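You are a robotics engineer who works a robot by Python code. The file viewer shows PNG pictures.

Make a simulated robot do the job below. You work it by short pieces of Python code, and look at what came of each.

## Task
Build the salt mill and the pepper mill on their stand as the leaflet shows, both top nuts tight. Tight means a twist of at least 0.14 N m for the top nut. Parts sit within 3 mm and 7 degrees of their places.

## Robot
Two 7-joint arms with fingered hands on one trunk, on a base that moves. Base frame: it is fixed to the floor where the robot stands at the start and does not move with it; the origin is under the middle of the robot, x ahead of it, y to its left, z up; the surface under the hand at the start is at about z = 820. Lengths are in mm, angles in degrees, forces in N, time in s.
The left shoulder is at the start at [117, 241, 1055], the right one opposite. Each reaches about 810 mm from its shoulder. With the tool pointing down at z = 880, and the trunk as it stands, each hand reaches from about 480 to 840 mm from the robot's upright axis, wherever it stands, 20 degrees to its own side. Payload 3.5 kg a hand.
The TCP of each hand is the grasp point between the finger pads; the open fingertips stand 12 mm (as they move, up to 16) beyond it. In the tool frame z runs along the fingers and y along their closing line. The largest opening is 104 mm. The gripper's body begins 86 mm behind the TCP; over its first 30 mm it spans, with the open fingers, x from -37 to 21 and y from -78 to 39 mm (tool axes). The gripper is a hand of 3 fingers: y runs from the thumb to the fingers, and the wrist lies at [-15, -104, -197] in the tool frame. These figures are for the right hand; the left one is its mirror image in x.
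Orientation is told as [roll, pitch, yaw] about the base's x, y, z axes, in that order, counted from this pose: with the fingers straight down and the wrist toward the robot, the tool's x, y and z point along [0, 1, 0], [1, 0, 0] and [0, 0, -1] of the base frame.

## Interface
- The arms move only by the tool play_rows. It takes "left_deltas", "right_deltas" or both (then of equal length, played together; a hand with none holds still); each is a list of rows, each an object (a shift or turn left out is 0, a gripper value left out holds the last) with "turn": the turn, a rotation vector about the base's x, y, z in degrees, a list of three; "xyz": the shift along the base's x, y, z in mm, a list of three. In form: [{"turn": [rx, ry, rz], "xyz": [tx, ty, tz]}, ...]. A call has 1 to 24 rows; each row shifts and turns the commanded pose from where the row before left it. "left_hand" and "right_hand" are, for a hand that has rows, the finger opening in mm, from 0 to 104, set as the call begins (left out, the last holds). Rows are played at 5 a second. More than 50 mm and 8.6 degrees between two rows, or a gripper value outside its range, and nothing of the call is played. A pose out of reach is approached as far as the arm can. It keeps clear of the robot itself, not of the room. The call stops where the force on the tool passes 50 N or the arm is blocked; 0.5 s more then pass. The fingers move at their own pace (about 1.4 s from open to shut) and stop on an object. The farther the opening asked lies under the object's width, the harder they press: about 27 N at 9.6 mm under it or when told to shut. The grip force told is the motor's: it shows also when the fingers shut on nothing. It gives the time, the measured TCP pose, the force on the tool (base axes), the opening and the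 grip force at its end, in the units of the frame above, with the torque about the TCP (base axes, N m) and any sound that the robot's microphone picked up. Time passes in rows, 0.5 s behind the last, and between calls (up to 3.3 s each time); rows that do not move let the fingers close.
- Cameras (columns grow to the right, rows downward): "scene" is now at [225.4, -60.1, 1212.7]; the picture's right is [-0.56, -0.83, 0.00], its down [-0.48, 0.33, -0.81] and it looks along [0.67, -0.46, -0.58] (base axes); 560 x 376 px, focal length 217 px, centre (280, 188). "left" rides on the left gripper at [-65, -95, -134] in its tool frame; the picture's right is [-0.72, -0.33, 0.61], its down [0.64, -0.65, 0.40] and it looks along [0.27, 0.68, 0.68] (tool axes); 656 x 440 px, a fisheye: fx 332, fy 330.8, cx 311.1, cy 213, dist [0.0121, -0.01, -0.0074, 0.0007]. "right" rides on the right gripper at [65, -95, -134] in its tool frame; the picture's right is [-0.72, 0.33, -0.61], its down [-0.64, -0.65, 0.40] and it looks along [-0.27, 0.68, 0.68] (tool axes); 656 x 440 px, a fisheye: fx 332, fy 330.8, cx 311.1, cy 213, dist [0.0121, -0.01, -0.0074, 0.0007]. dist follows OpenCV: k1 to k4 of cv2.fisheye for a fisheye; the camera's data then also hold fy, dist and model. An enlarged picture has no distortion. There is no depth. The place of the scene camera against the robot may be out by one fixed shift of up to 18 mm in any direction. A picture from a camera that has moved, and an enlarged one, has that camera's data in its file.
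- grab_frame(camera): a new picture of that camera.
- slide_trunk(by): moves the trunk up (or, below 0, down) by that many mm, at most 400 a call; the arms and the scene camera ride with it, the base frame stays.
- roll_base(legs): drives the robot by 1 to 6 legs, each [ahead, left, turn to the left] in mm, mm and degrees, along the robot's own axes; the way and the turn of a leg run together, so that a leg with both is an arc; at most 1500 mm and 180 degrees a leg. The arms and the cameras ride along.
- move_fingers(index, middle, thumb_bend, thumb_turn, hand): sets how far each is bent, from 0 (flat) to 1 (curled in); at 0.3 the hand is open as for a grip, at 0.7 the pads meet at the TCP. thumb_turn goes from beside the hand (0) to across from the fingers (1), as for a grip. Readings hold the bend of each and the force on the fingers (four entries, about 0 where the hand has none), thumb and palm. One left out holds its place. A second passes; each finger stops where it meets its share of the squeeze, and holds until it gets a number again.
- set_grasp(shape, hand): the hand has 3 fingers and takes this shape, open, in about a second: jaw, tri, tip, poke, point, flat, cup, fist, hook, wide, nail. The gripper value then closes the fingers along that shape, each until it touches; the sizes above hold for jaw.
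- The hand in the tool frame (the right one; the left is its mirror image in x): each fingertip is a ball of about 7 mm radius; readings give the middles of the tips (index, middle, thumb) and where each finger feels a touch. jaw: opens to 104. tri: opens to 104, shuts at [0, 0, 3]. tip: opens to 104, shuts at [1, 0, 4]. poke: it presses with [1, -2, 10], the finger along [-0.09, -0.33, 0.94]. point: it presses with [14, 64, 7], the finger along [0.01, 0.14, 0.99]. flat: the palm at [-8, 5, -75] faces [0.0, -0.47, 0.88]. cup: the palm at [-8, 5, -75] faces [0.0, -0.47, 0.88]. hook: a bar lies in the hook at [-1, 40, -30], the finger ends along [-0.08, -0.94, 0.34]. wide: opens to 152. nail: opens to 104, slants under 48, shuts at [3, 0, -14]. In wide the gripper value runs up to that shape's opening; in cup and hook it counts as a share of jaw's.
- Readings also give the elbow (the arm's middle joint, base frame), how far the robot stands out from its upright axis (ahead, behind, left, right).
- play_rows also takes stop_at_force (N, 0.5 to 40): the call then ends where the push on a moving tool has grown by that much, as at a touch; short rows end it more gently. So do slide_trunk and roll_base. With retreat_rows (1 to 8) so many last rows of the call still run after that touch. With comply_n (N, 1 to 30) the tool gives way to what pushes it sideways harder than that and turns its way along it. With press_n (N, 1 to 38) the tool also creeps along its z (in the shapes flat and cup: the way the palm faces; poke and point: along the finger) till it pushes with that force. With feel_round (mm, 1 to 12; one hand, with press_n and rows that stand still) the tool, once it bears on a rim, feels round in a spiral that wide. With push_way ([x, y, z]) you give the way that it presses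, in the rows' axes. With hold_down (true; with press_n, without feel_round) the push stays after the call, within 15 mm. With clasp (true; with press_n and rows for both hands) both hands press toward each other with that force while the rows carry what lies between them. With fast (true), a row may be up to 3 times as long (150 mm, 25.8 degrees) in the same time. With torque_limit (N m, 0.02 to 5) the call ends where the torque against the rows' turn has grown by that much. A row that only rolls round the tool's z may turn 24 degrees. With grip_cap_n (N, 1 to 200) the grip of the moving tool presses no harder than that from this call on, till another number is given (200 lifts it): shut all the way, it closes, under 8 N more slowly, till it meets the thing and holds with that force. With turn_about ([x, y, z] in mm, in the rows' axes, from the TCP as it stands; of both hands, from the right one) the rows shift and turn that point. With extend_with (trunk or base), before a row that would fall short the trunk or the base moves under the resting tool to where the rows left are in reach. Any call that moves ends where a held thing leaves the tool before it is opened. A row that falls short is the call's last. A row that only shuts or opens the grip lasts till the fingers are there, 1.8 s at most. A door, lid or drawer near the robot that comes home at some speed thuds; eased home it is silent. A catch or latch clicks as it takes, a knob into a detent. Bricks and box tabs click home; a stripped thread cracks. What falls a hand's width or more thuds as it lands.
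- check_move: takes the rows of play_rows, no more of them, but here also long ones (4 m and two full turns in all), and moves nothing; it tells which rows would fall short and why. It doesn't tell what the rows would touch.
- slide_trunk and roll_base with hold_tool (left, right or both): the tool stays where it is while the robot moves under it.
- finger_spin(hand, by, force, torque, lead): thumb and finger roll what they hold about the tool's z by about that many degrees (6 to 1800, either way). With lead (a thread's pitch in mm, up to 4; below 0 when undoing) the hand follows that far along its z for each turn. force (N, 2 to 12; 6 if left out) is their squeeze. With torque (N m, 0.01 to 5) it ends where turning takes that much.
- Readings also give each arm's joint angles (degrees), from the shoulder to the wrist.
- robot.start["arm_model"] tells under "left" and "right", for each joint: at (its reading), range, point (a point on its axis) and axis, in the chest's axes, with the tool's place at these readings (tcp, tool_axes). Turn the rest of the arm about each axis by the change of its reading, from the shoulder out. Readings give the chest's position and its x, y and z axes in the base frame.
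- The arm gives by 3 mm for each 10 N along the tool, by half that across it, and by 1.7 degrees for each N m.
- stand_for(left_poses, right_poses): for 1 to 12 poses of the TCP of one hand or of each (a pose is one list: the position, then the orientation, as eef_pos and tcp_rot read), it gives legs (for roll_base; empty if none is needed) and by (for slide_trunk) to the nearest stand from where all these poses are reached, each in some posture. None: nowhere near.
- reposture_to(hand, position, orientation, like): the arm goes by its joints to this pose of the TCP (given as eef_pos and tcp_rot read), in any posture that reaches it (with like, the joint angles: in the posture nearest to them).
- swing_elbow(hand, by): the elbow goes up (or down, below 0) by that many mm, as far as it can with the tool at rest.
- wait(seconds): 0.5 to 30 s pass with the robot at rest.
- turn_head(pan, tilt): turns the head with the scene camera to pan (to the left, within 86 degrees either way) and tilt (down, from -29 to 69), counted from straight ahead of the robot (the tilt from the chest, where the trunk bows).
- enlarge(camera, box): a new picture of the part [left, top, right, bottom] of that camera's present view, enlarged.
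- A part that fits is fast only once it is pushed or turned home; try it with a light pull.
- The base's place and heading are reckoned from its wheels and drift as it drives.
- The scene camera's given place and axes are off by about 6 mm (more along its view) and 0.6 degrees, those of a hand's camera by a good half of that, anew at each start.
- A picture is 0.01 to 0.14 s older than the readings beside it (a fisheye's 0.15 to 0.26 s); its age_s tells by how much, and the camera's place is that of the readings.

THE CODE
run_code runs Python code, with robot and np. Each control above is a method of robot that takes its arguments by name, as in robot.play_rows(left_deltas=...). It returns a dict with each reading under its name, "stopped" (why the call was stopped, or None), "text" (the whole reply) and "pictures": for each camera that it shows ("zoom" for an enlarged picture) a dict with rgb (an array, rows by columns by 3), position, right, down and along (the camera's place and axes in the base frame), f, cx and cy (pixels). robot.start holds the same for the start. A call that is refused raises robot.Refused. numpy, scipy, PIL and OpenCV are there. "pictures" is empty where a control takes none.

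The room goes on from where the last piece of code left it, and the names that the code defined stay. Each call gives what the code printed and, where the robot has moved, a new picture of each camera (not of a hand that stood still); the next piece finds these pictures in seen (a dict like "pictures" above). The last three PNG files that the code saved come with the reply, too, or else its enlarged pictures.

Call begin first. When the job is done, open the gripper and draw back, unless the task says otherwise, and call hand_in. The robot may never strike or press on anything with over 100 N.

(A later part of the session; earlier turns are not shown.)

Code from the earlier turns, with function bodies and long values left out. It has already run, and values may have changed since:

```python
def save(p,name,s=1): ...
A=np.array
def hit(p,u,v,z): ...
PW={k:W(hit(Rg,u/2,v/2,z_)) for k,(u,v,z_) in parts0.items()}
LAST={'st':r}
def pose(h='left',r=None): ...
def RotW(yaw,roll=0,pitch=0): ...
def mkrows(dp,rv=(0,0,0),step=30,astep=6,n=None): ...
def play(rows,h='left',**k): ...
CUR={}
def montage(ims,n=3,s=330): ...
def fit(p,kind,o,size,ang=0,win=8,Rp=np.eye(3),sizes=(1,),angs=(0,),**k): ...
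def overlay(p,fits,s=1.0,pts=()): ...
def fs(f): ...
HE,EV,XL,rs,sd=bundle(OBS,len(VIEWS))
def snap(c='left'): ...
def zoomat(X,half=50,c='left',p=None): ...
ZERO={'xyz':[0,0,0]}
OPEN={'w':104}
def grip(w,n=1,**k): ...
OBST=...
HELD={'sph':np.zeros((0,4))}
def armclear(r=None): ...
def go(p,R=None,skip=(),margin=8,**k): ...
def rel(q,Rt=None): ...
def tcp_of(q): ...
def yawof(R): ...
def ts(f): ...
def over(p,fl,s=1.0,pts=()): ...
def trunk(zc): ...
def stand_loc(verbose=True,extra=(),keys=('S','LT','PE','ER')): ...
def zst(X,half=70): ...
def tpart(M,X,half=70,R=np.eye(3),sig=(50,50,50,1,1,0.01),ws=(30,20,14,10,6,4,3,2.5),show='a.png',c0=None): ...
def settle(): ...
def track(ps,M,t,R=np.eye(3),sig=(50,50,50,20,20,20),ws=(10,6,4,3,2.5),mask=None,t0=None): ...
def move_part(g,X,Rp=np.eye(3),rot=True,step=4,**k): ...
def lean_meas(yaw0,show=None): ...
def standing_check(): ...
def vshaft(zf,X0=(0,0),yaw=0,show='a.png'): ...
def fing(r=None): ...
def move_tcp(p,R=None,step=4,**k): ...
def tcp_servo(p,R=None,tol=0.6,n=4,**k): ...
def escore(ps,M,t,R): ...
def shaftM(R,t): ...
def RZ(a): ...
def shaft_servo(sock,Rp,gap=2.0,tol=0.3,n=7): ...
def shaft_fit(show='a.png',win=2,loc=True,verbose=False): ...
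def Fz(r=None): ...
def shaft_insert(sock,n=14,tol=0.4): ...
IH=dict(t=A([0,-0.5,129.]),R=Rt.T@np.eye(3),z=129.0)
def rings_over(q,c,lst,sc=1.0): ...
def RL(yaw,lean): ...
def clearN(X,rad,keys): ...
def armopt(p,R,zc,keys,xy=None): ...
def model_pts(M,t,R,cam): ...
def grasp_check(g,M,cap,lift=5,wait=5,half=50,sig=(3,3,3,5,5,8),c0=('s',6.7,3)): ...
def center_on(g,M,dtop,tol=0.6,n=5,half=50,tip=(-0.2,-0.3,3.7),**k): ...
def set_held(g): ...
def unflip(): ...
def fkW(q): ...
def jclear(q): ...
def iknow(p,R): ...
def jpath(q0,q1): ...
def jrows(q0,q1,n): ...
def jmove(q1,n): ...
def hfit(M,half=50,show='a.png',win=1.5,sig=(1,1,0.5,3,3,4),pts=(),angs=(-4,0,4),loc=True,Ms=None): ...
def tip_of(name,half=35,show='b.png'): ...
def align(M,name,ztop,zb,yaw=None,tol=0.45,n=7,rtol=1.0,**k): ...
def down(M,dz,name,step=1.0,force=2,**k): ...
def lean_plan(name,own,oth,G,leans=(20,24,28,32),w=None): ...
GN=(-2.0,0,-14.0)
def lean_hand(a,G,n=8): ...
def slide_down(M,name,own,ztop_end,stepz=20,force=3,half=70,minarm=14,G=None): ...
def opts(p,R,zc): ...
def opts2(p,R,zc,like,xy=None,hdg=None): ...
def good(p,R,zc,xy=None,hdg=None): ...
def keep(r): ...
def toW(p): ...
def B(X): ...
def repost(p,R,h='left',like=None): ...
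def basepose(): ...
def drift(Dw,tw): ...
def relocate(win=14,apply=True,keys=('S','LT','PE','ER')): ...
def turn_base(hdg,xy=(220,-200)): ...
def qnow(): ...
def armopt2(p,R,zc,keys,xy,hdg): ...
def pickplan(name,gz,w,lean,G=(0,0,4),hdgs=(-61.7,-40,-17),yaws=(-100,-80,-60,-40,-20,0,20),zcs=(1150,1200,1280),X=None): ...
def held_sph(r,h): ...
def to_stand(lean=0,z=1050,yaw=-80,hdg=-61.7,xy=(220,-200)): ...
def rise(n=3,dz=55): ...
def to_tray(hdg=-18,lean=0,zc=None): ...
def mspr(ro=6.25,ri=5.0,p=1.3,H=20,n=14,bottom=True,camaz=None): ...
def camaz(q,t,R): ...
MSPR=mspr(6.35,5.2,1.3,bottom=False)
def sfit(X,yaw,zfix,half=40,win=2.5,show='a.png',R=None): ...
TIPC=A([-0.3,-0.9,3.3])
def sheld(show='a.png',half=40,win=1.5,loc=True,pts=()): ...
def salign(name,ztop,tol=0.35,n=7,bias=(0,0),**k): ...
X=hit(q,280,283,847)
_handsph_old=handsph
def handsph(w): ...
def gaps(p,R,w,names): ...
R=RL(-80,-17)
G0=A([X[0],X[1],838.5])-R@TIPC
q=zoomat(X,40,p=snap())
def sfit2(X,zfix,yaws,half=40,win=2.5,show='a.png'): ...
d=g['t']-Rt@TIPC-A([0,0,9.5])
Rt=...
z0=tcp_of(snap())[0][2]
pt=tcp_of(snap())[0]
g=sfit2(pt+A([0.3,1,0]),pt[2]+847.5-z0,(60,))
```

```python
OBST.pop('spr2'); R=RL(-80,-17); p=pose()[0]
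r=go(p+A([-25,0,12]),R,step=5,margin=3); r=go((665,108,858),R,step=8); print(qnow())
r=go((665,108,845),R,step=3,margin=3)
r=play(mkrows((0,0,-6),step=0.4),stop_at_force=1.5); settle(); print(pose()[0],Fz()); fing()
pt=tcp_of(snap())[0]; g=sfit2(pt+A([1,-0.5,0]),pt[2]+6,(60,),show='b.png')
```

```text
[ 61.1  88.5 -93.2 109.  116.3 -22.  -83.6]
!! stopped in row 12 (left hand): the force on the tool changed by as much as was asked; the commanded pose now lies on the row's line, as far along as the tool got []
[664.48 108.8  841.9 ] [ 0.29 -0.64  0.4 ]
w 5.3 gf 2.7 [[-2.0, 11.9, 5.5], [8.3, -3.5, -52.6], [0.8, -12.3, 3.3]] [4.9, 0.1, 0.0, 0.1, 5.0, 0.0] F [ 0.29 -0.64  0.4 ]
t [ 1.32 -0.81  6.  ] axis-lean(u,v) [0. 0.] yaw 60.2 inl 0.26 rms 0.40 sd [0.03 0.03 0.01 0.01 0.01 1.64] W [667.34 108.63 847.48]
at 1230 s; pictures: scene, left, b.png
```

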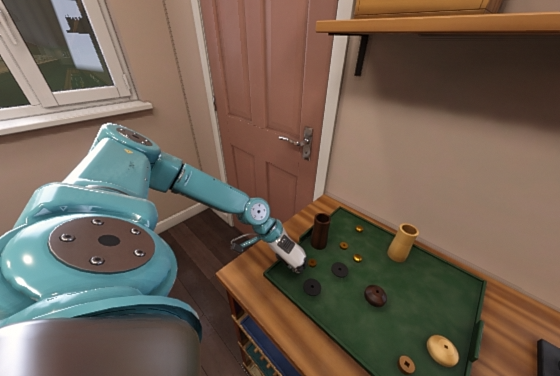

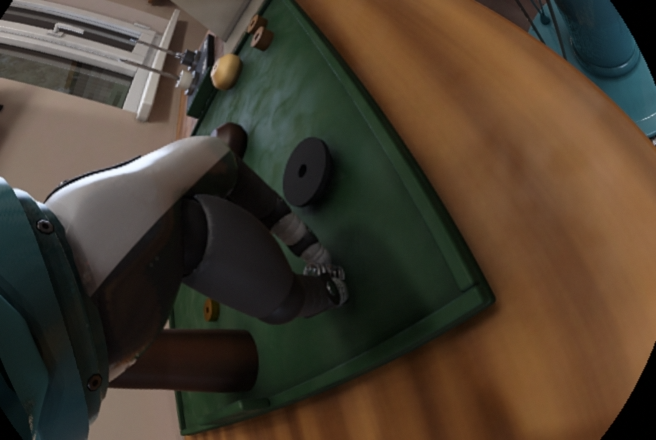

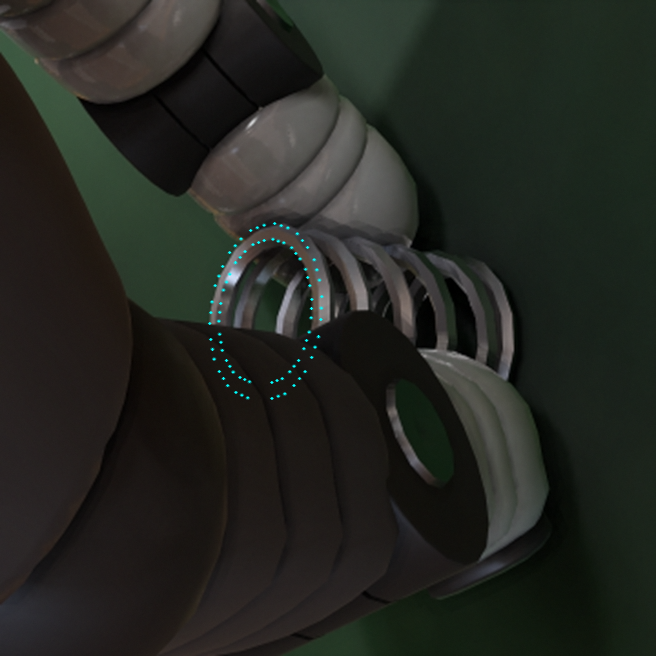

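```python
r=grip(28,5); settle(); g=sfit2(g['W'],847.5,(60,),show='c.png'); X=g['W'].copy(); OBST['spr2']=(X[0],X[1],7,849)
r=play(mkrows((0,0,35),step=5)); r=go(pose()[0]+A([0,0,25]),RL(-70,10),step=6); print(qnow())
R=RL(-45,22); r=go(X-R@TIPC+A([0,0,20]),R,step=8,skip=('spr2',),margin=3); settle(); print(qnow())
r=play(mkrows((0,0,-29.5),step=2),stop_at_force=2); settle()
g=sfit2(X,847.5,(50,60,70),win=3); Rt=tcp_of(CUR['left'])[1]; print('off',g['t']-Rt@TIPC); fing()
```

```text
t [0.34 0.68 6.13] axis-lean(u,v) [-0.  0.] yaw 60.1 inl 0.28 rms 0.47 sd [0.03 0.02 0.01 0.01 0.01 1.49] W [666.34 110.12 847.5 ]
[ 66.2  82.4 -85.1  95.2 125.8 -52.5 -64.4]
[ 59.4  82.5 -87.   91.7 135.8 -40.  -52.3]
!! stopped in row 15 (left hand): the force on the tool changed by as much as was asked; the commanded pose now lies on the row's line, as far along as the tool got []
t [-2.87 -0.64  6.75] axis-lean(u,v) [ 0. -0.] yaw 63.2 inl 0.46 rms 0.40 sd [0.02 0.02 0.01 0.01 0.01 1.11] W [665.32 110.83 847.5 ]
off [-1.16 -0.22  9.7 ]
w 29.7 gf 0.1 [[-0.7, 21.4, 4.5], [9.4, -4.0, -47.6], [0.1, -22.5, 2.6]] [0.1, 0.0, 0.0, 0.1, 0.4, 0.0] F [-0.21  0.23  1.  ]
at 1243 s; pictures: scene, left, c.png, a.png
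```

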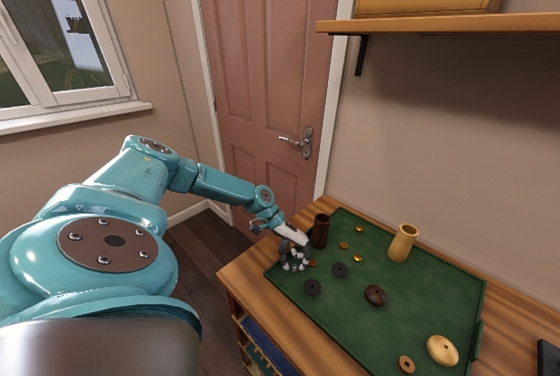

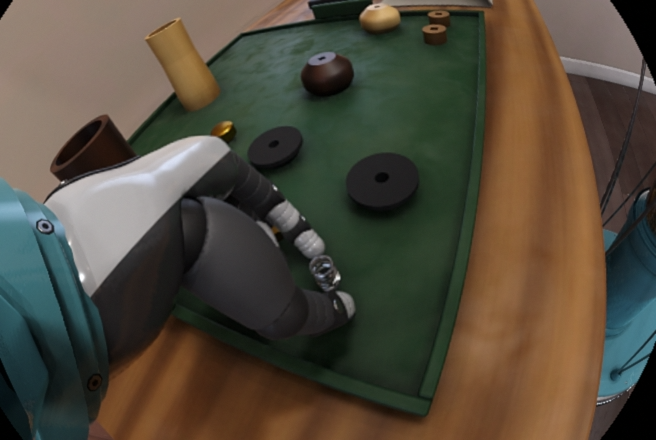

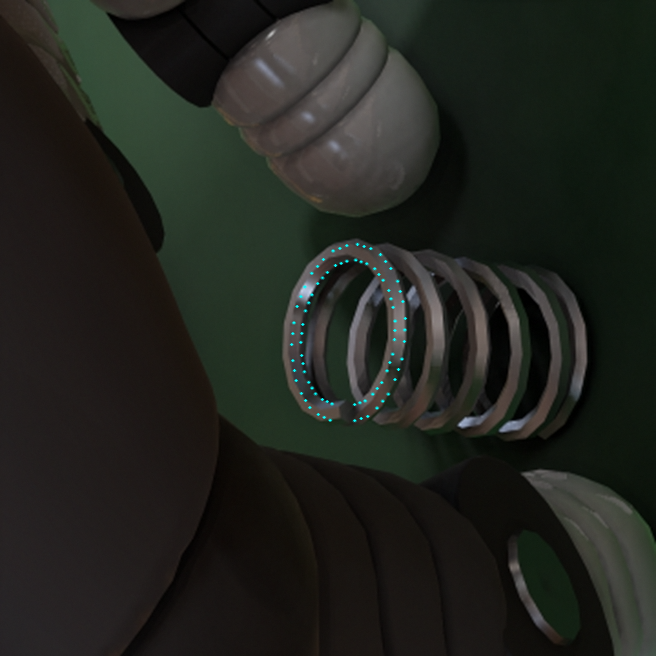

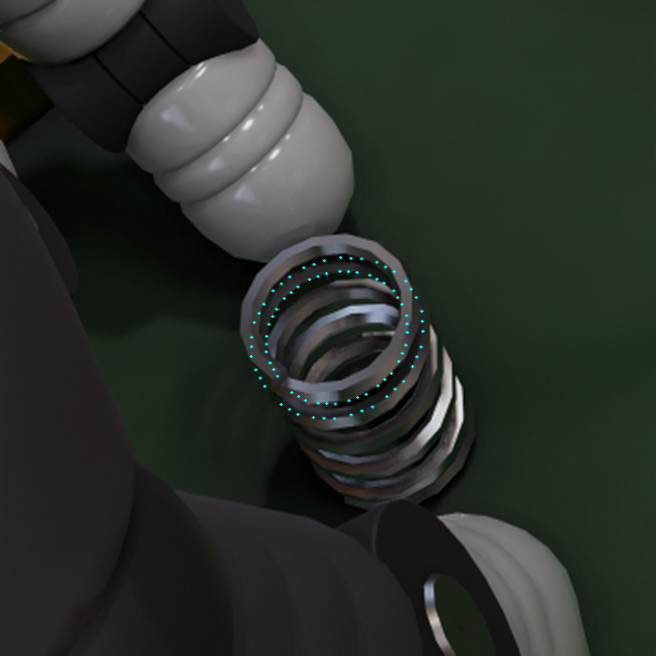

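```python
q=CUR['q']; t=hit(q,326,319,7.3)+A([0,0,0.65]); print(t,'off',t-Rt@TIPC, 'tool',Rt.T@t)
d=t-Rt@TIPC; d[2]=0.6
r=play(mkrows(d*A([0.8,0.8,1]),step=0.5)); settle(); z0=tcp_of(snap())[0][2]; fing()
r=grip(0,1,grip_cap_n=4)
for k in range(6):
    r=settle()
    if r['left_finger forces'][0]>3.5: break
fing(); OPEN['w']=16
r=play(mkrows((0,0,10),step=2)); settle(); fing(); keep(robot.wait(seconds=4)); fing()
pt=tcp_of(snap())[0]; print(z0,pt)
g=sfit2(pt+A([-1.7,0,0]),pt[2]+7.6,(60,),win=1.5); print(Rt.T@g['t'])
```

```text
[-2.14 -1.1   7.95] off [-0.43 -0.69 10.9 ] tool [-5.08 -0.79 -6.53]
w 29.7 gf 0.1 [[-0.7, 21.4, 4.5], [9.4, -4.0, -47.6], [0.1, -22.5, 2.6]] [0.1, 0.0, 0.1, 0.1, 0.0, 0.0] F [ 0.03 -0.31  0.6 ]
w 11.1 gf 3.1 [[-0.6, 13.1, 4.7], [7.7, -3.4, -53.4], [-0.7, -12.7, 3.2]] [3.3, 0.0, 0.0, 0.0, 3.4, 0.0] F [-0.31  0.19 -0.3 ]
w 11.1 gf 3.2 [[-0.6, 13.1, 4.7], [7.7, -3.4, -53.4], [-0.7, -12.7, 3.2]] [3.2, 0.1, 0.0, 0.0, 3.4, 0.0] F [-0.07 -0.58 -0.1 ]
w 11.1 gf 3.0 [[-0.6, 13.1, 4.7], [7.7, -3.4, -53.4], [-0.7, -12.7, 3.2]] [3.4, 0.0, 0.0, 0.0, 3.4, 0.0] F [0.32 1.46 0.1 ]
840.3797652557205 [668.54 110.77 850.73]
t [-0.59 -1.5   7.6 ] axis-lean(u,v) [-0.  0.] yaw 61.9 inl 0.23 rms 0.44 sd [0.02 0.02 0.01 0.01 0.01 1.27] W [667.95 109.26 858.33]
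[-4.2   0.59 -6.51]
at 1256 s; pictures: scene, left, a.png
```

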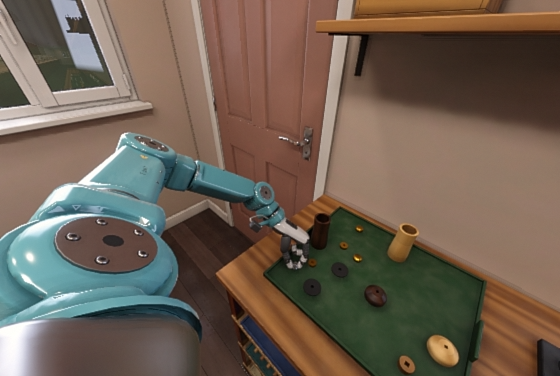

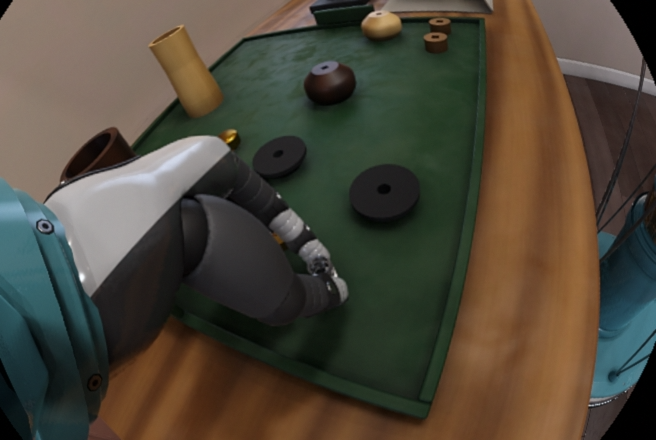

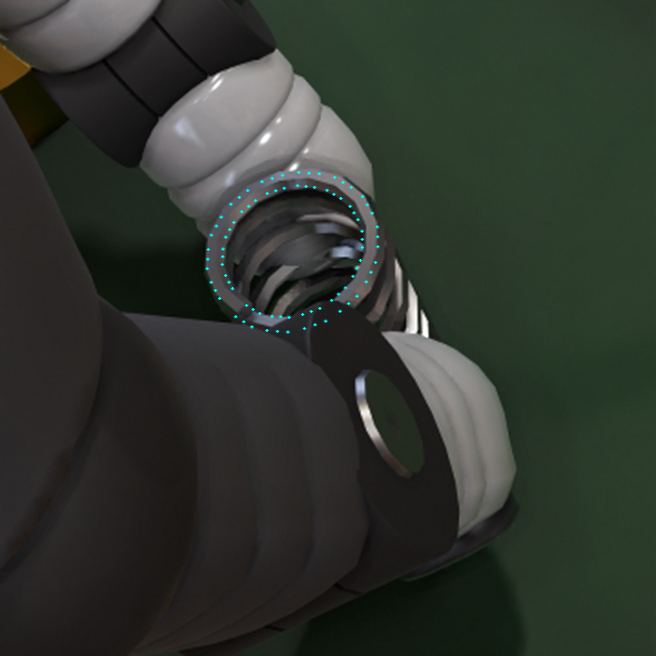

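```python
set_held(g); OBST.pop('spr2'); held_sph(7,20)
r=go(pose()[0]+A([0,0,40]),step=8,margin=0)
to_stand(22)
r=go((865,-380,1050),RL(-76,22),step=18); r=trunk(1180); print(qnow(),armclear())
R=RL(-76,22); tgt=A([*XL['salt'][:2],1056])-R@IH['t']
r=go(tgt,R,step=12,margin=2); settle()
g=salign('salt',1040,tol=0.6,win=1.0,show='b.png')
if np.linalg.norm(IH['t']-A([-4.2,0.59,-6.51]))<1.5:
    r=play(mkrows((0,0,-16),step=1),stop_at_force=1.8)
    g=salign('salt',1024,tol=0.35,win=0.6,pts=[A([*XL['salt'][:2],1016])])
```

```text
q [ 74.6 104.8 -78.1  91.4 135.8 -62.4 -37.4]
base (array([ 220.75, -201.46,    0.  ]), np.float64(-63.03895011721481)) None
relocate ['S', 'LT', 'PE', 'ER'] seen-true [-2.94 -3.71  0.  ] fix [ 0.65 -0.68  0.41]
loc ['S', 'LT', 'PE', 'ER'] dx [-0.08 -0.13  0.31 -0.02  0.    0.  ] maxres 0.28 TCP [ 836.3  -272.6  1050.77] [-22.35  -0.32 -80.94]
w 11.1 gf 2.8 [[-0.6, 13.1, 4.7], [7.7, -3.4, -53.4], [-0.7, -12.7, 3.2]] [3.1, 0.0, 0.0, 0.0, 3.2, 0.0] F [-0.44  0.24  0.3 ]
[ 76.7  90.2 -59.1  84.6 120.  -69.3 -14.9] (np.float64(101.89436865252821), 'wall')
  err [ 0.14  2.17 14.27] inl 0.28 [-4.24  0.35 -6.5 ] [0.  0.  0.5]
  err [ 1.22 -0.72  0.21] inl 0.27 [-3.72  0.08 -6.7 ] [0.05 0.13 0.1 ]
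  err [-0.02 -0.56  0.05] inl 0.33 [-4.19  1.04 -6.52] [-0.57  0.29 -0.3 ]
  err [ 0.6  -0.64 -1.06] inl 0.20 [-3.79  0.89 -6.68] [-1.03  0.08 -0.5 ]
  err [-0.18 -0.28 -0.12] inl 0.26 [-3.76  1.   -6.69] [0.79 0.91 0.6 ]
at 1281 s; pictures: scene, right, left, b.png, a.png
```

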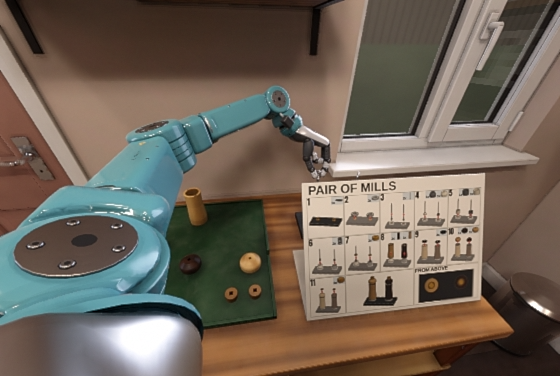

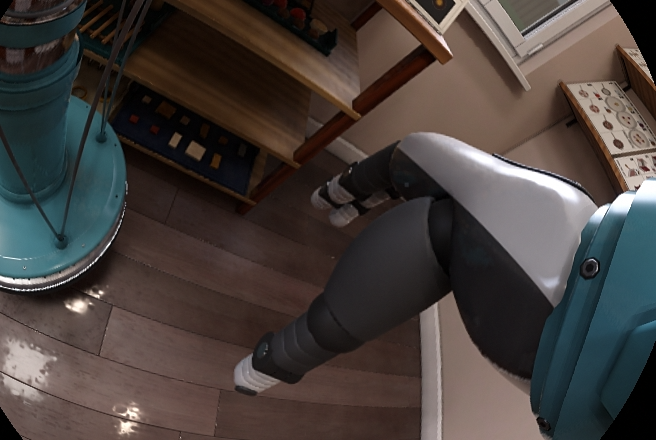

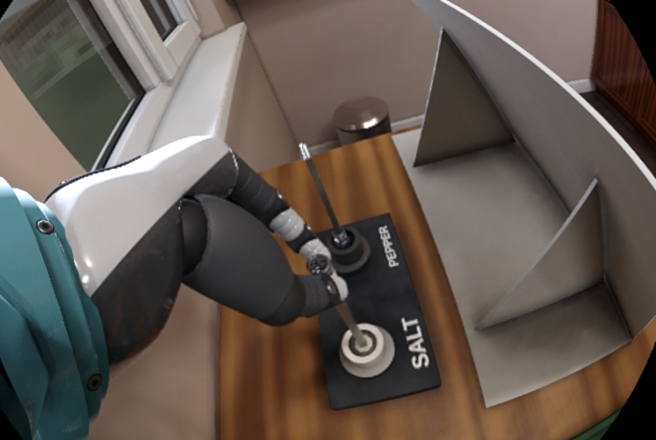

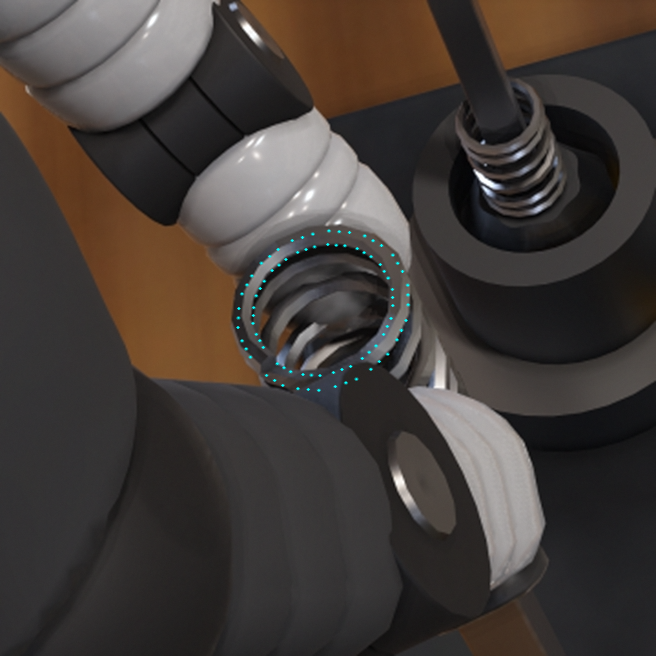

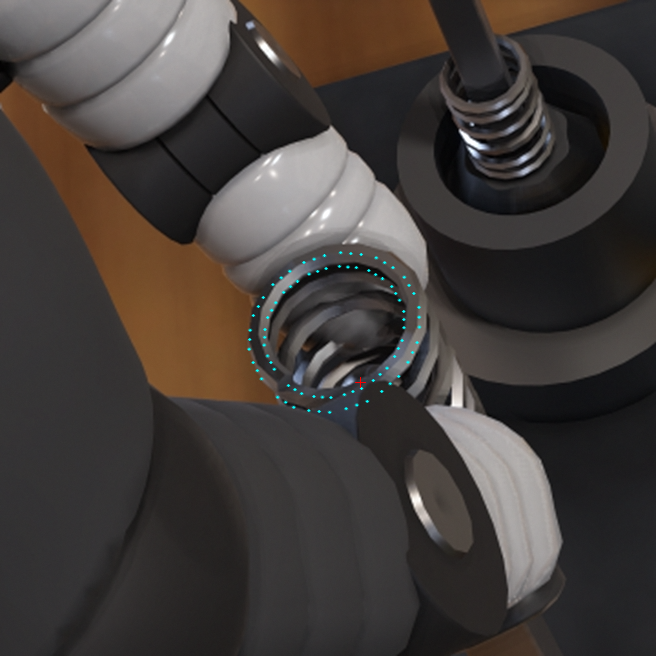

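```python
IH['t']=IH['t']+CUR['Rt'].T@A([-0.42,-0.36,0]); 
def held_at():
    stand_loc(False); return CUR['pt']+CUR['Rt']@IH['t']
def servo_held(name,ztop,tol=0.35,n=7):
    tgt=A([*XL[name][:2],ztop])
    for it in range(n):
        settle(); e=held_at()-tgt; print('  err',e,Fz())
        if (np.hypot(*e[:2])<tol and abs(e[2])<1.5) or it==n-1: break
        play(mkrows(-e*(0.7 if np.linalg.norm(e)<1.2 else 1),step=3),stop_at_force=2)
def show_held(M,show='a.png',half=40,pts=()):
    t=held_at(); q=zst(t,half); save(over(q,[dict(M=M,t=t,R=CUR['Rt']@IH['R'])],pts=pts),show); return t
servo_held('salt',1023.5)
r=play(mkrows((0,0,-9),step=0.7),stop_at_force=1.8); settle()
t=show_held(MSPR,'b.png',pts=[A([*XL['salt'][:2],1016])]); print(t-A([*XL['salt'][:2],0]),Fz()); fing()
if not r['stopped'] and Fz()[2]<1.3:
    r=play(mkrows((0,0,-10),step=0.7),stop_at_force=1.8); settle()
    t=show_held(MSPR,'a.png',pts=[A([*XL['salt'][:2],1016])]); print(t-A([*XL['salt'][:2],0]),Fz()); fing()
```

```text
err [-0.17 -0.04  0.46] [0.19 0.31 0.3 ]
[  -0.28    0.12 1015.37] [-0.22  0.23  0.8 ]
w 11.5 gf 2.9 [[-0.8, 13.0, 4.5], [7.7, -3.4, -53.4], [-1.7, -12.4, 2.7]] [3.0, 0.1, 0.1, 0.0, 3.1, 0.0] F [-0.22  0.23  0.8 ]
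[  -0.18   -0.64 1005.45] [-0.17  0.14  0.1 ]
w 9.8 gf 3.2 [[0.1, 12.7, 3.4], [7.7, -3.4, -53.4], [-0.2, -11.3, 3.2]] [3.3, 0.1, 0.0, 0.0, 3.3, 0.0] F [-0.17  0.14  0.1 ]
at 1290 s; pictures: scene, left, b.png, a.png
```

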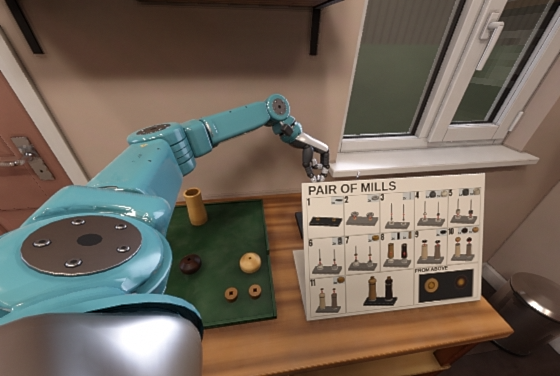

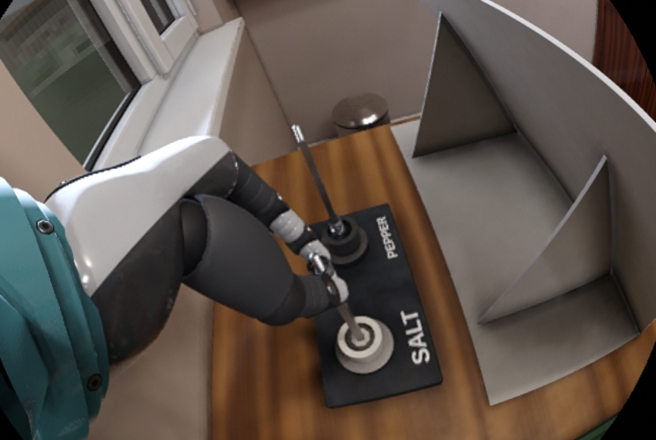

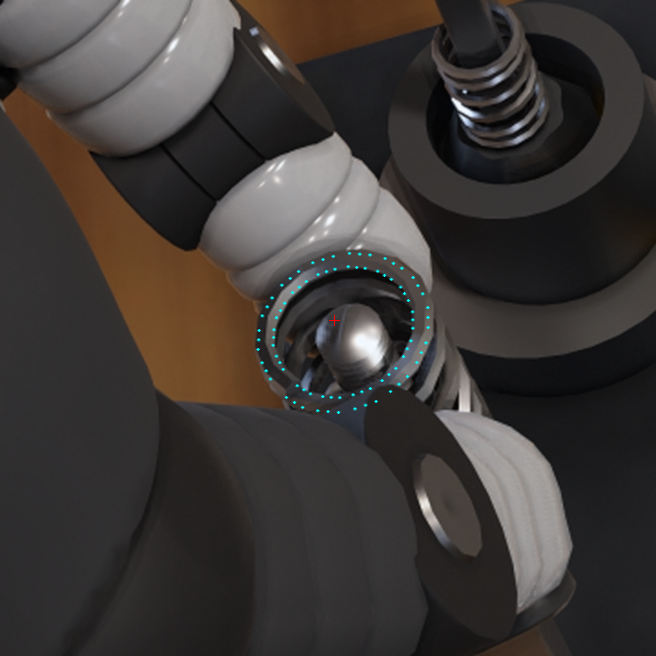

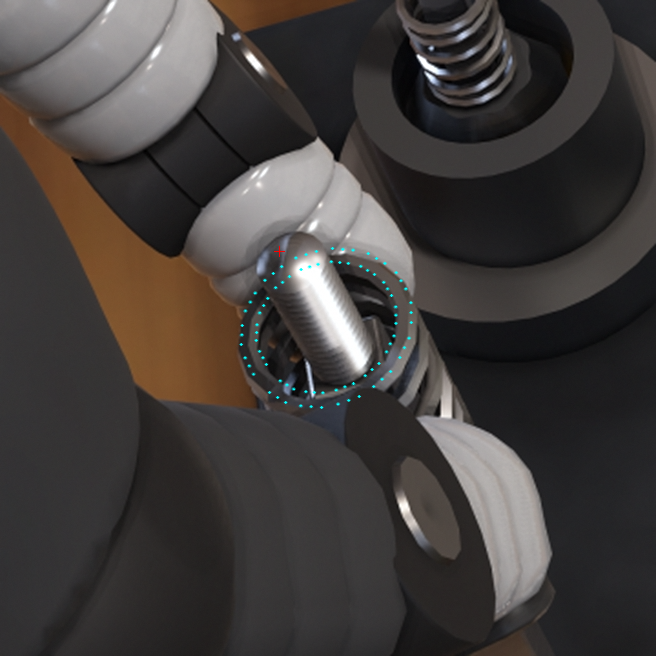

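```python
slide_down(MSPR,'salt','shS',900,stepz=22,force=2.2,minarm=12); print(qnow())
t=CUR['pt']+CUR['Rt']@IH['t']; print(t)
if t[2]<912:
    r=grip(26,4); settle(); HELD['sph']=np.zeros((0,4))
    rise(3,52)
    r=go((865,-380,1050),RL(-70,0),step=15); settle(); stand_loc()
    ims=[]
    for nm in ('salt','pep'):
        q=zst(A([*XL[nm][:2],880]),40); ims.append(over(q,[dict(M=[('c',6.2,0,'all'),('c',6.2,-20,'near')],t=A([*XL[nm][:2],896]),R=np.eye(3))]))
    save(montage(ims,2,600),'a.png')
```

```text
part [ -0.56  -0.71 983.45] F [ 0.66 -0.24  0.3 ] w 9.8 arm 87 wall hand 68 shP elb [ 767.38 -113.93 1150.7 ]
  part [  0.21  -0.53 960.98] F [ 0.1   0.27 -0.6 ] w 9.8 arm 86 wall hand 68 shP elb [ 764.86 -113.   1143.2 ]
  part [  0.48   0.   939.88] F [ 0.76  0.02 -0.5 ] w 9.8 arm 85 wall hand 69 shP elb [ 768.46 -118.17 1135.  ]
  part [  0.62  -0.22 918.28] F [0.14 0.17 0.4 ] w 9.8 arm 85 wall hand 68 shP elb [ 763.97 -120.13 1126.7 ]
  part [  0.71  -0.31 899.4 ] F [-0.53  0.2  -0.3 ] w 9.6 arm 86 wall hand 68 shP elb [ 762.91 -122.38 1118.7 ]
[ 60.2  70.7 -58.7  66.8 117.3 -54.8 -27. ]
[ 879.48 -456.62  899.4 ]
[ 879.18 -456.4   945.8 ] [0.78 0.47 0.6 ] (np.float64(86.91122758060465), 'wall') [ 66.7  73.3 -59.3  70.2 115.  -59.6 -21.1]
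[ 878.49 -456.83  997.  ] [ 0.   0.  -0.3] (np.float64(86.96957455620338), 'wall') [ 72.3  74.3 -56.9  71.8 111.8 -66.2 -16. ]
[ 879.17 -456.85 1048.7 ] [0.59 0.16 0.1 ] (np.float64(87.25734507566074), 'wall') [ 78.6  73.4 -54.3  71.2 108.5 -73.8 -11.8]
loc ['S', 'LT', 'PE', 'ER'] dx [-0.79  0.61 -0.08  0.01 -0.02  0.07] maxres 0.12 TCP [ 865.01 -378.36 1049.45] [ -0.2    0.   -70.29]
at 1316 s; pictures: scene, left, a.png
```

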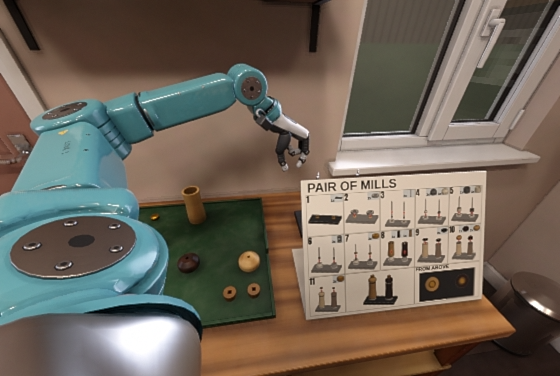

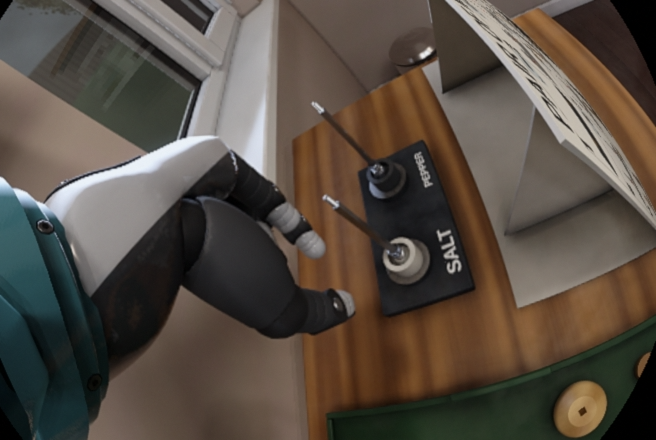

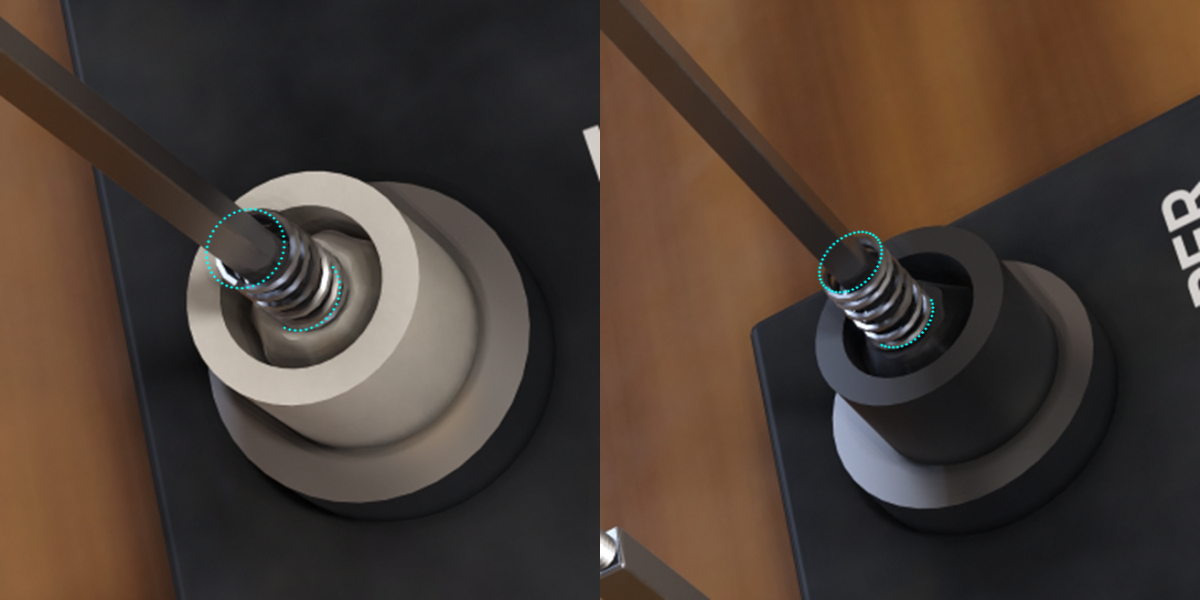

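```python
OBST['spS']=(878.8,-456.3,7,897); OPEN['shape']='nail'; PW['bush1']=A([719,85,837.]); 
for nm in ('bush1','bush2'):
    print(nm); pickplan(nm,835,36,0,G=GN,hdgs=(-17,-10),yaws=(-100,-89,-78,-66,-55,-40,-25,-10,1,24),zcs=(1150,1200,1280))
```

```text
bush1
yaw -100 hand -18 bodyD [(-17, (48, 1200)), (-10, (47, 1200))]
yaw -89 hand -7 bodyD [(-17, (51, 1280)), (-10, (51, 1200))]
yaw -78 hand 4 bodyD [(-17, (52, 1280)), (-10, (50, 1280))]
yaw -66 hand 5 disc2 [(-17, (50, 1280)), (-10, (52, 1280))]
yaw -55 hand 5 disc2 [(-17, (31, 1280)), (-10, (51, 1280))]
yaw -40 hand 10 disc2 [(-17, (20, 1150)), (-10, (50, 1280))]
yaw -25 hand 16 bodyD [(-17, (19, 1150)), (-10, (44, 1280))]
yaw -10 hand 8 bodyD [(-17, (27, 1280)), (-10, (44, 1280))]
yaw 1 hand 5 bodyD [(-17, (37, 1280)), (-10, (41, 1280))]
yaw 24 hand -11 bodyD [(-17, (35, 1280)), (-10, (41, 1280))]
bush2
yaw -100 hand -7 nut1 [(-17, (34, 1150)), (-10, (22, 1150))]
yaw -89 hand -10 bodyD [(-17, (43, 1150)), (-10, (33, 1150))]
yaw -78 hand -21 bodyD [(-17, (51, 1150)), (-10, (42, 1150))]
yaw -66 hand -31 bodyD [(-17, (51, 1150)), (-10, (51, 1150))]
yaw -55 hand -38 bodyD [(-17, (52, 1200)), (-10, (52, 1150))]
yaw -40 hand -40 bodyD [(-17, (52, 1200)), (-10, (51, 1200))]
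yaw -25 hand -39 bodyD [(-17, (52, 1200)), (-10, (51, 1200))]
yaw -10 hand -31 bodyD [(-17, (48, 1200)), (-10, (52, 1200))]
yaw 1 hand -21 bodyD [(-17, (47, 1280)), (-10, (52, 1200))]
yaw 24 hand 1 bodyD [(-17, (52, 1280)), (-10, (50, 1280))]
at 1316 s; pictures: none, as the robot has not moved
```

```python
OBST['disc1']=(654.5,37,24.5,840); OBST['disc2']=(755,13,24.5,840)
for yaw in (-72,-66,-60,-56):
    R=RotW(yaw); print(yaw,gaps(A([719,85,835])-R@A(GN),R,34,('bodyD','disc1','disc2','hd9')))
for yaw,lean in ((30,0),(40,0),(50,0),(60,0),(40,-10),(-80,22),(-90,22),(-100,22),(-70,22)):
    R=RL(yaw,lean); p=A([846,51,835])-R@A(GN); print(yaw,lean,gaps(p,R,34,('bodyD','nut1','nut2','disc2','bodyL')),[good(p,R,zc,(220,-200),-17) for zc in (1200,1280)])
```

```text
-72 {'bodyD': 9.7, 'disc1': 40.8, 'disc2': 5.6, 'hd9': 41.6}
-66 {'bodyD': 15.4, 'disc1': 44.7, 'disc2': 4.3, 'hd9': 46.5}
-60 {'bodyD': 20.8, 'disc1': 48.7, 'disc2': 4.0, 'hd9': 49.7}
-56 {'bodyD': 23.6, 'disc1': 50.8, 'disc2': 4.2, 'hd9': 52.0}
30 0 {'bodyD': 6.9, 'nut1': 21.2, 'nut2': 35.3, 'disc2': 13.2, 'bodyL': 92.4} [(46, array([ 78.,  62., -98.,  97.,  36., -69., 102.])), (52, array([ 52.,  51., -76.,  78.,  27., -63.,  94.]))]
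40 0 {'bodyD': 16.0, 'nut1': 12.6, 'nut2': 43.3, 'disc2': 16.2, 'bodyL': 72.3} [(39, array([  86.,   58., -108.,   95.,   41.,  -73.,  113.])), (49, array([ 64.,  48., -94.,  75.,  34., -66., 109.]))]
50 0 {'bodyD': 18.7, 'nut1': 4.0, 'nut2': 52.2, 'disc2': 21.7, 'bodyL': 51.9} [(36, array([  85.,   55., -106.,   92.,   45.,  -79.,  119.])), (45, array([  69.,   44., -102.,   72.,   41.,  -69.,  118.]))]
60 0 {'bodyD': 17.3, 'nut1': -4.5, 'nut2': 58.7, 'disc2': 28.8, 'bodyL': 31.9} [(33, array([  91.,   51., -114.,   88.,   53.,  -81.,  128.])), (41, array([  70.,   41., -101.,   67.,   45.,  -74.,  123.]))]
40 -10 {'bodyD': 31.7, 'nut1': 9.9, 'nut2': 37.7, 'disc2': 17.1, 'bodyL': 55.7} [(34, array([  85.,   53., -105.,   89.,   45.,  -81.,  104.])), (44, array([  70.,   42., -102.,   68.,   42.,  -71.,  102.]))]
-80 22 {'bodyD': 7.5, 'nut1': 8.2, 'nut2': 52.8, 'disc2': 64.2, 'bodyL': 67.2} [(-99, None), (-99, None)]
-90 22 {'bodyD': 12.4, 'nut1': 1.2, 'nut2': 55.7, 'disc2': 59.3, 'bodyL': 73.1} [(-99, None), (-99, None)]
-100 22 {'bodyD': 21.0, 'nut1': -3.9, 'nut2': 52.6, 'disc2': 52.1, 'bodyL': 74.1} [(-99, None), (-99, None)]
-70 22 {'bodyD': 0.9, 'nut1': 15.7, 'nut2': 47.4, 'disc2': 68.4, 'bodyL': 63.7} [(-99, None), (-99, None)]
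at 1316 s; pictures: none, as the robot has not moved
```

```python
r=keep(robot.set_grasp(shape='nail',hand='left')); r=grip(35,5,grip_cap_n=5)
to_tray(-12,0,1240)
R=RotW(-65)
r=go((715,95,1000),R,step=15); r=go((719,86,865),R,step=10); settle(); print(qnow()); fing()
MBUSH=[('s',6.7,0),('c',12,0,'all')]
g=tpart(MBUSH,(719,86,837),half=60,R=RZ(15.3),sig=(50,50,50,1,1,5),c0=('c',12,8))
f=fit(CUR['q'],'s',g['t'],6.7,yawof(g['R']),win=1); print(f['size'],f['ang'],f['inl'])
q=zoomat((755,13,840),70); f=fit(q,'c',(755,13,840),24.3,win=8); print(f['c'],f['size'],f['inl']); save(overlay(q,[f]),'b.png')
```

```text
base (array([ 222.54, -201.28,    0.  ]), np.float64(-11.226165770517902)) None
q [ 72.5 104.1 -70.7 108.5  99.9 -48.5  -9.8]
[ 56.5  76.8 -77.1  93.7 112.9 -39.1 -56.6]
w 35.6 gf 0.1 [[-2.3, 24.8, -12.9], [8.9, -3.2, -47.0], [-0.9, -26.2, -14.8]] [0.1, 0.1, 0.0, 0.0, 0.0, 0.1] F [ 0.22 -0.23 -0.4 ]
t [ -1.35  -0.17 -27.47] axis-lean(u,v) [ 0.05 -0.07] yaw 15.5 inl 0.92 rms 0.19 sd [0.22 0.15 0.38 0.29 0.28 0.66] W [719.23  87.15 837.07]
6.728711504561051 15.441442687870824 1.0
[754.8   15.56 840.  ] 23.923871353818758 0.7083333333333334
at 1331 s; pictures: scene, right, left, a.png, b.png
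```

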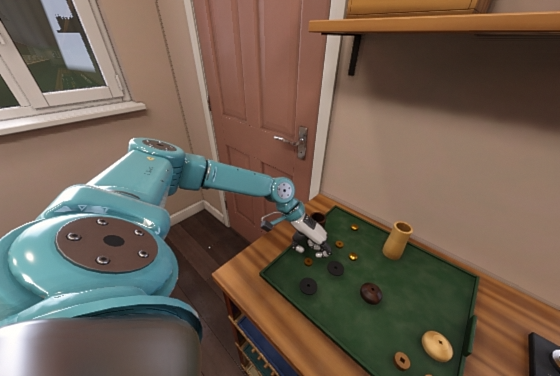

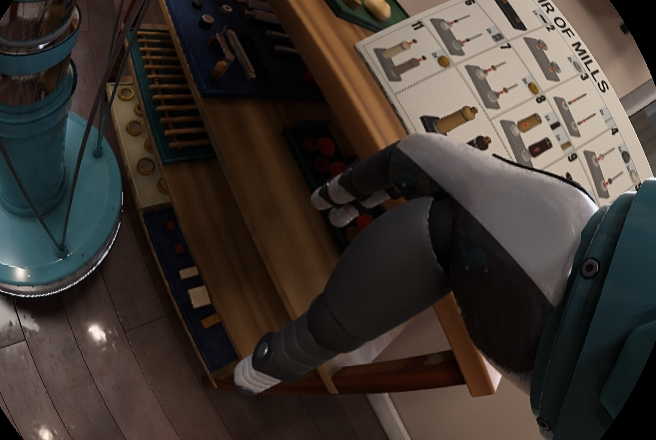

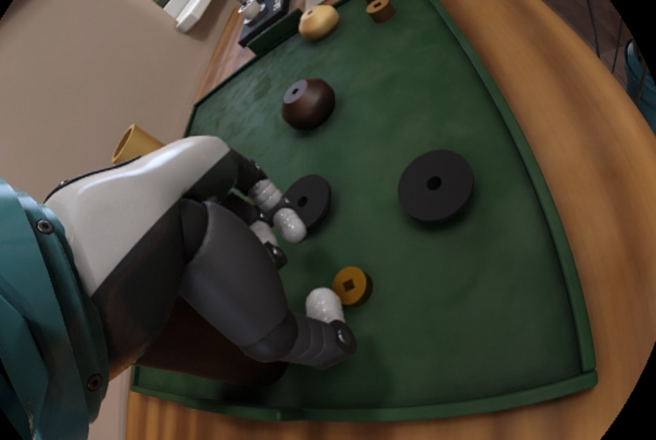

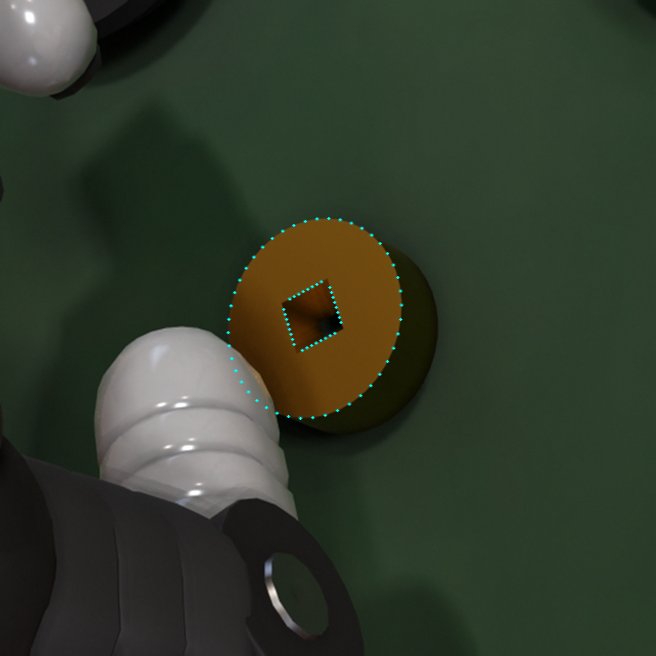

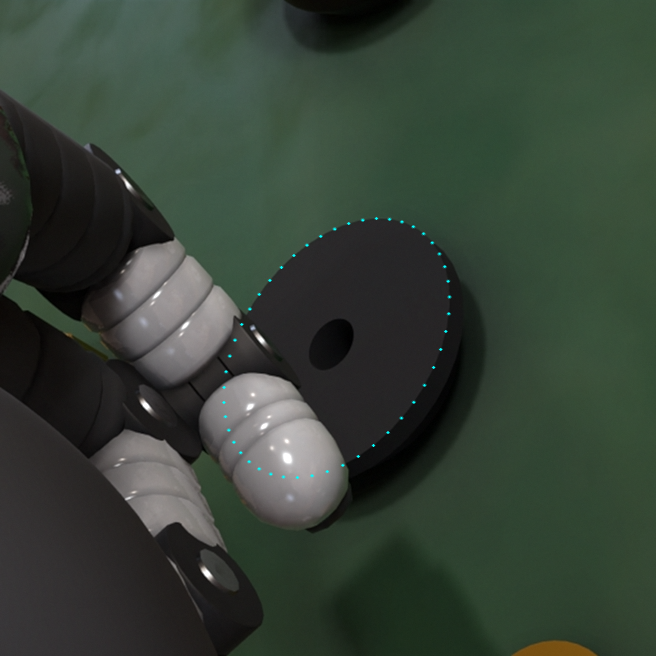

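```python
def nail_pick(g,M,h,cap=5,half=60,c0=('c',12,3),sigz=3,lift=12):
    g=center_on(g,M,h-11.5,tol=0.6,n=6,half=half,tip=(-1.9,-0.5,-14.3),sig=(50,50,50,1,1,sigz)); fing()
    r=play(mkrows((0,0,-8),step=0.7),stop_at_force=2); settle(); print(pose()[0],Fz()); fing()
    g=tpart(M,g['W'],half=half,R=g['R'],sig=(50,50,50,1,1,sigz),show='b.png',ws=(14,10,6,4,3,2.5)); Rt=tcp_of(CUR['left'])[1]; tt=Rt.T@g['t']; print('  in tool',tt)
    if abs(tt[0]+1.9)>1.6 or abs(-tt[2]-(6.7+h))>2: raise RuntimeError('off centre or not on the floor')
    r=keep(robot.play_rows(left_deltas=[ZERO]*3,press_n=3))
    r=keep(robot.play_rows(left_deltas=[ZERO]*6,left_hand=0.0,grip_cap_n=cap,press_n=3)); fing()
    for k in range(8):
        if LAST['st']['left_gripper_force']>cap*0.88: break
        settle()
    OPEN['w']=LAST['st']['left_grip_width']+3
    r=play(mkrows((0,0,lift),step=3)); settle(); fing()
    g=tpart(M,tcp_of(snap())[0]+g['t'],half=half,R=g['R'],sig=(3,3,3,5,5,8 if sigz>1 else 0.01),c0=c0,show=None)
    keep(robot.wait(seconds=5)); fing()
    return tpart(M,tcp_of(snap())[0]+g['t'],half=half,R=g['R'],sig=(3,3,3,5,5,8 if sigz>1 else 0.01),ws=(10,6,4,3,2.5))
g=nail_pick(g,MBUSH,9.5)
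```

```text
off [  0.48   0.19 -39.78]
t [-0.44 -0.33 11.67] axis-lean(u,v) [ 0.04 -0.03] yaw 15.8 inl 0.99 rms 0.28 sd [0.17 0.11 0.22 0.18 0.19 0.68] W [719.39  87.99 838.25]
  off [ 1.37  0.02 -0.65]
t [-0.39 -0.48 11.59] axis-lean(u,v) [0.05 0.01] yaw 15.6 inl 0.99 rms 0.26 sd [0.17 0.11 0.22 0.19 0.19 0.67] W [719.4   87.95 838.17]
  off [ 1.42 -0.13 -0.73]
t [-2.16  0.06 12.76] axis-lean(u,v) [-0.02 -0.13] yaw 15.6 inl 0.99 rms 0.24 sd [0.16 0.11 0.21 0.18 0.19 0.64] W [719.47  87.19 837.32]
  off [-0.33  0.42  0.45]
w 35.6 gf 0.0 [[-2.3, 24.8, -12.9], [8.9, -3.2, -47.0], [-0.9, -26.2, -14.8]] [0.1, 0.1, 0.0, 0.0, 0.0, 0.1] F [-0.01 -0.22  0.4 ]
!! stopped in row 8 (left hand): the force on the tool changed by as much as was asked; the commanded pose now lies on the row's line, as far along as the tool got []
[720.32  88.04 821.8 ] [-0.35  0.28  1.6 ]
w 35.2 gf 0.1 [[-1.2, 25.1, -14.5], [8.9, -3.2, -47.0], [-0.9, -26.2, -14.8]] [1.5, 0.1, 0.0, 0.0, 0.0, 0.0] F [-0.35  0.28  1.6 ]
t [-1.54 -0.69 15.47] axis-lean(u,v) [-0.01  0.06] yaw 15.4 inl 0.99 rms 0.27 sd [0.16 0.11 0.21 0.18 0.19 0.65] W [718.96  86.47 837.97]
  in tool [ -1.79  -0.06 -15.45]
w 18.9 gf 5.0 [[-3.3, 16.0, -13.4], [9.1, -2.7, -57.4], [-2.9, -17.1, -14.6]] [7.6, 0.0, 0.0, 0.1, 7.3, 0.0] F [-0.02  0.76  3.1 ]
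w 18.4 gf 5.1 [[-3.3, 16.0, -13.4], [9.1, -2.7, -57.4], [-2.0, -17.6, -14.5]] [5.4, 0.0, 0.1, 0.0, 5.4, 0.0] F [0.65 0.74 0.  ]
t [-2.18 -0.34 15.87] axis-lean(u,v) [ 0.2  -0.81] yaw 14.5 inl 0.84 rms 0.26 sd [0.17 0.11 0.22 0.24 0.19 0.66] W [719.43  87.1  847.73]
w 18.4 gf 4.6 [[-3.3, 16.0, -13.4], [9.1, -2.7, -57.4], [-2.0, -17.6, -14.5]] [5.4, 0.0, 0.0, 0.0, 5.4, 0.0] F [ 0.87 -0.7  -0.4 ]
t [-2.33 -0.23 15.98] axis-lean(u,v) [ 0.24 -0.76] yaw 14.6 inl 0.86 rms 0.25 sd [0.17 0.11 0.22 0.24 0.2  0.64] W [719.31  87.09 847.74]
at 1350 s; pictures: scene, left, b.png, a.png
```

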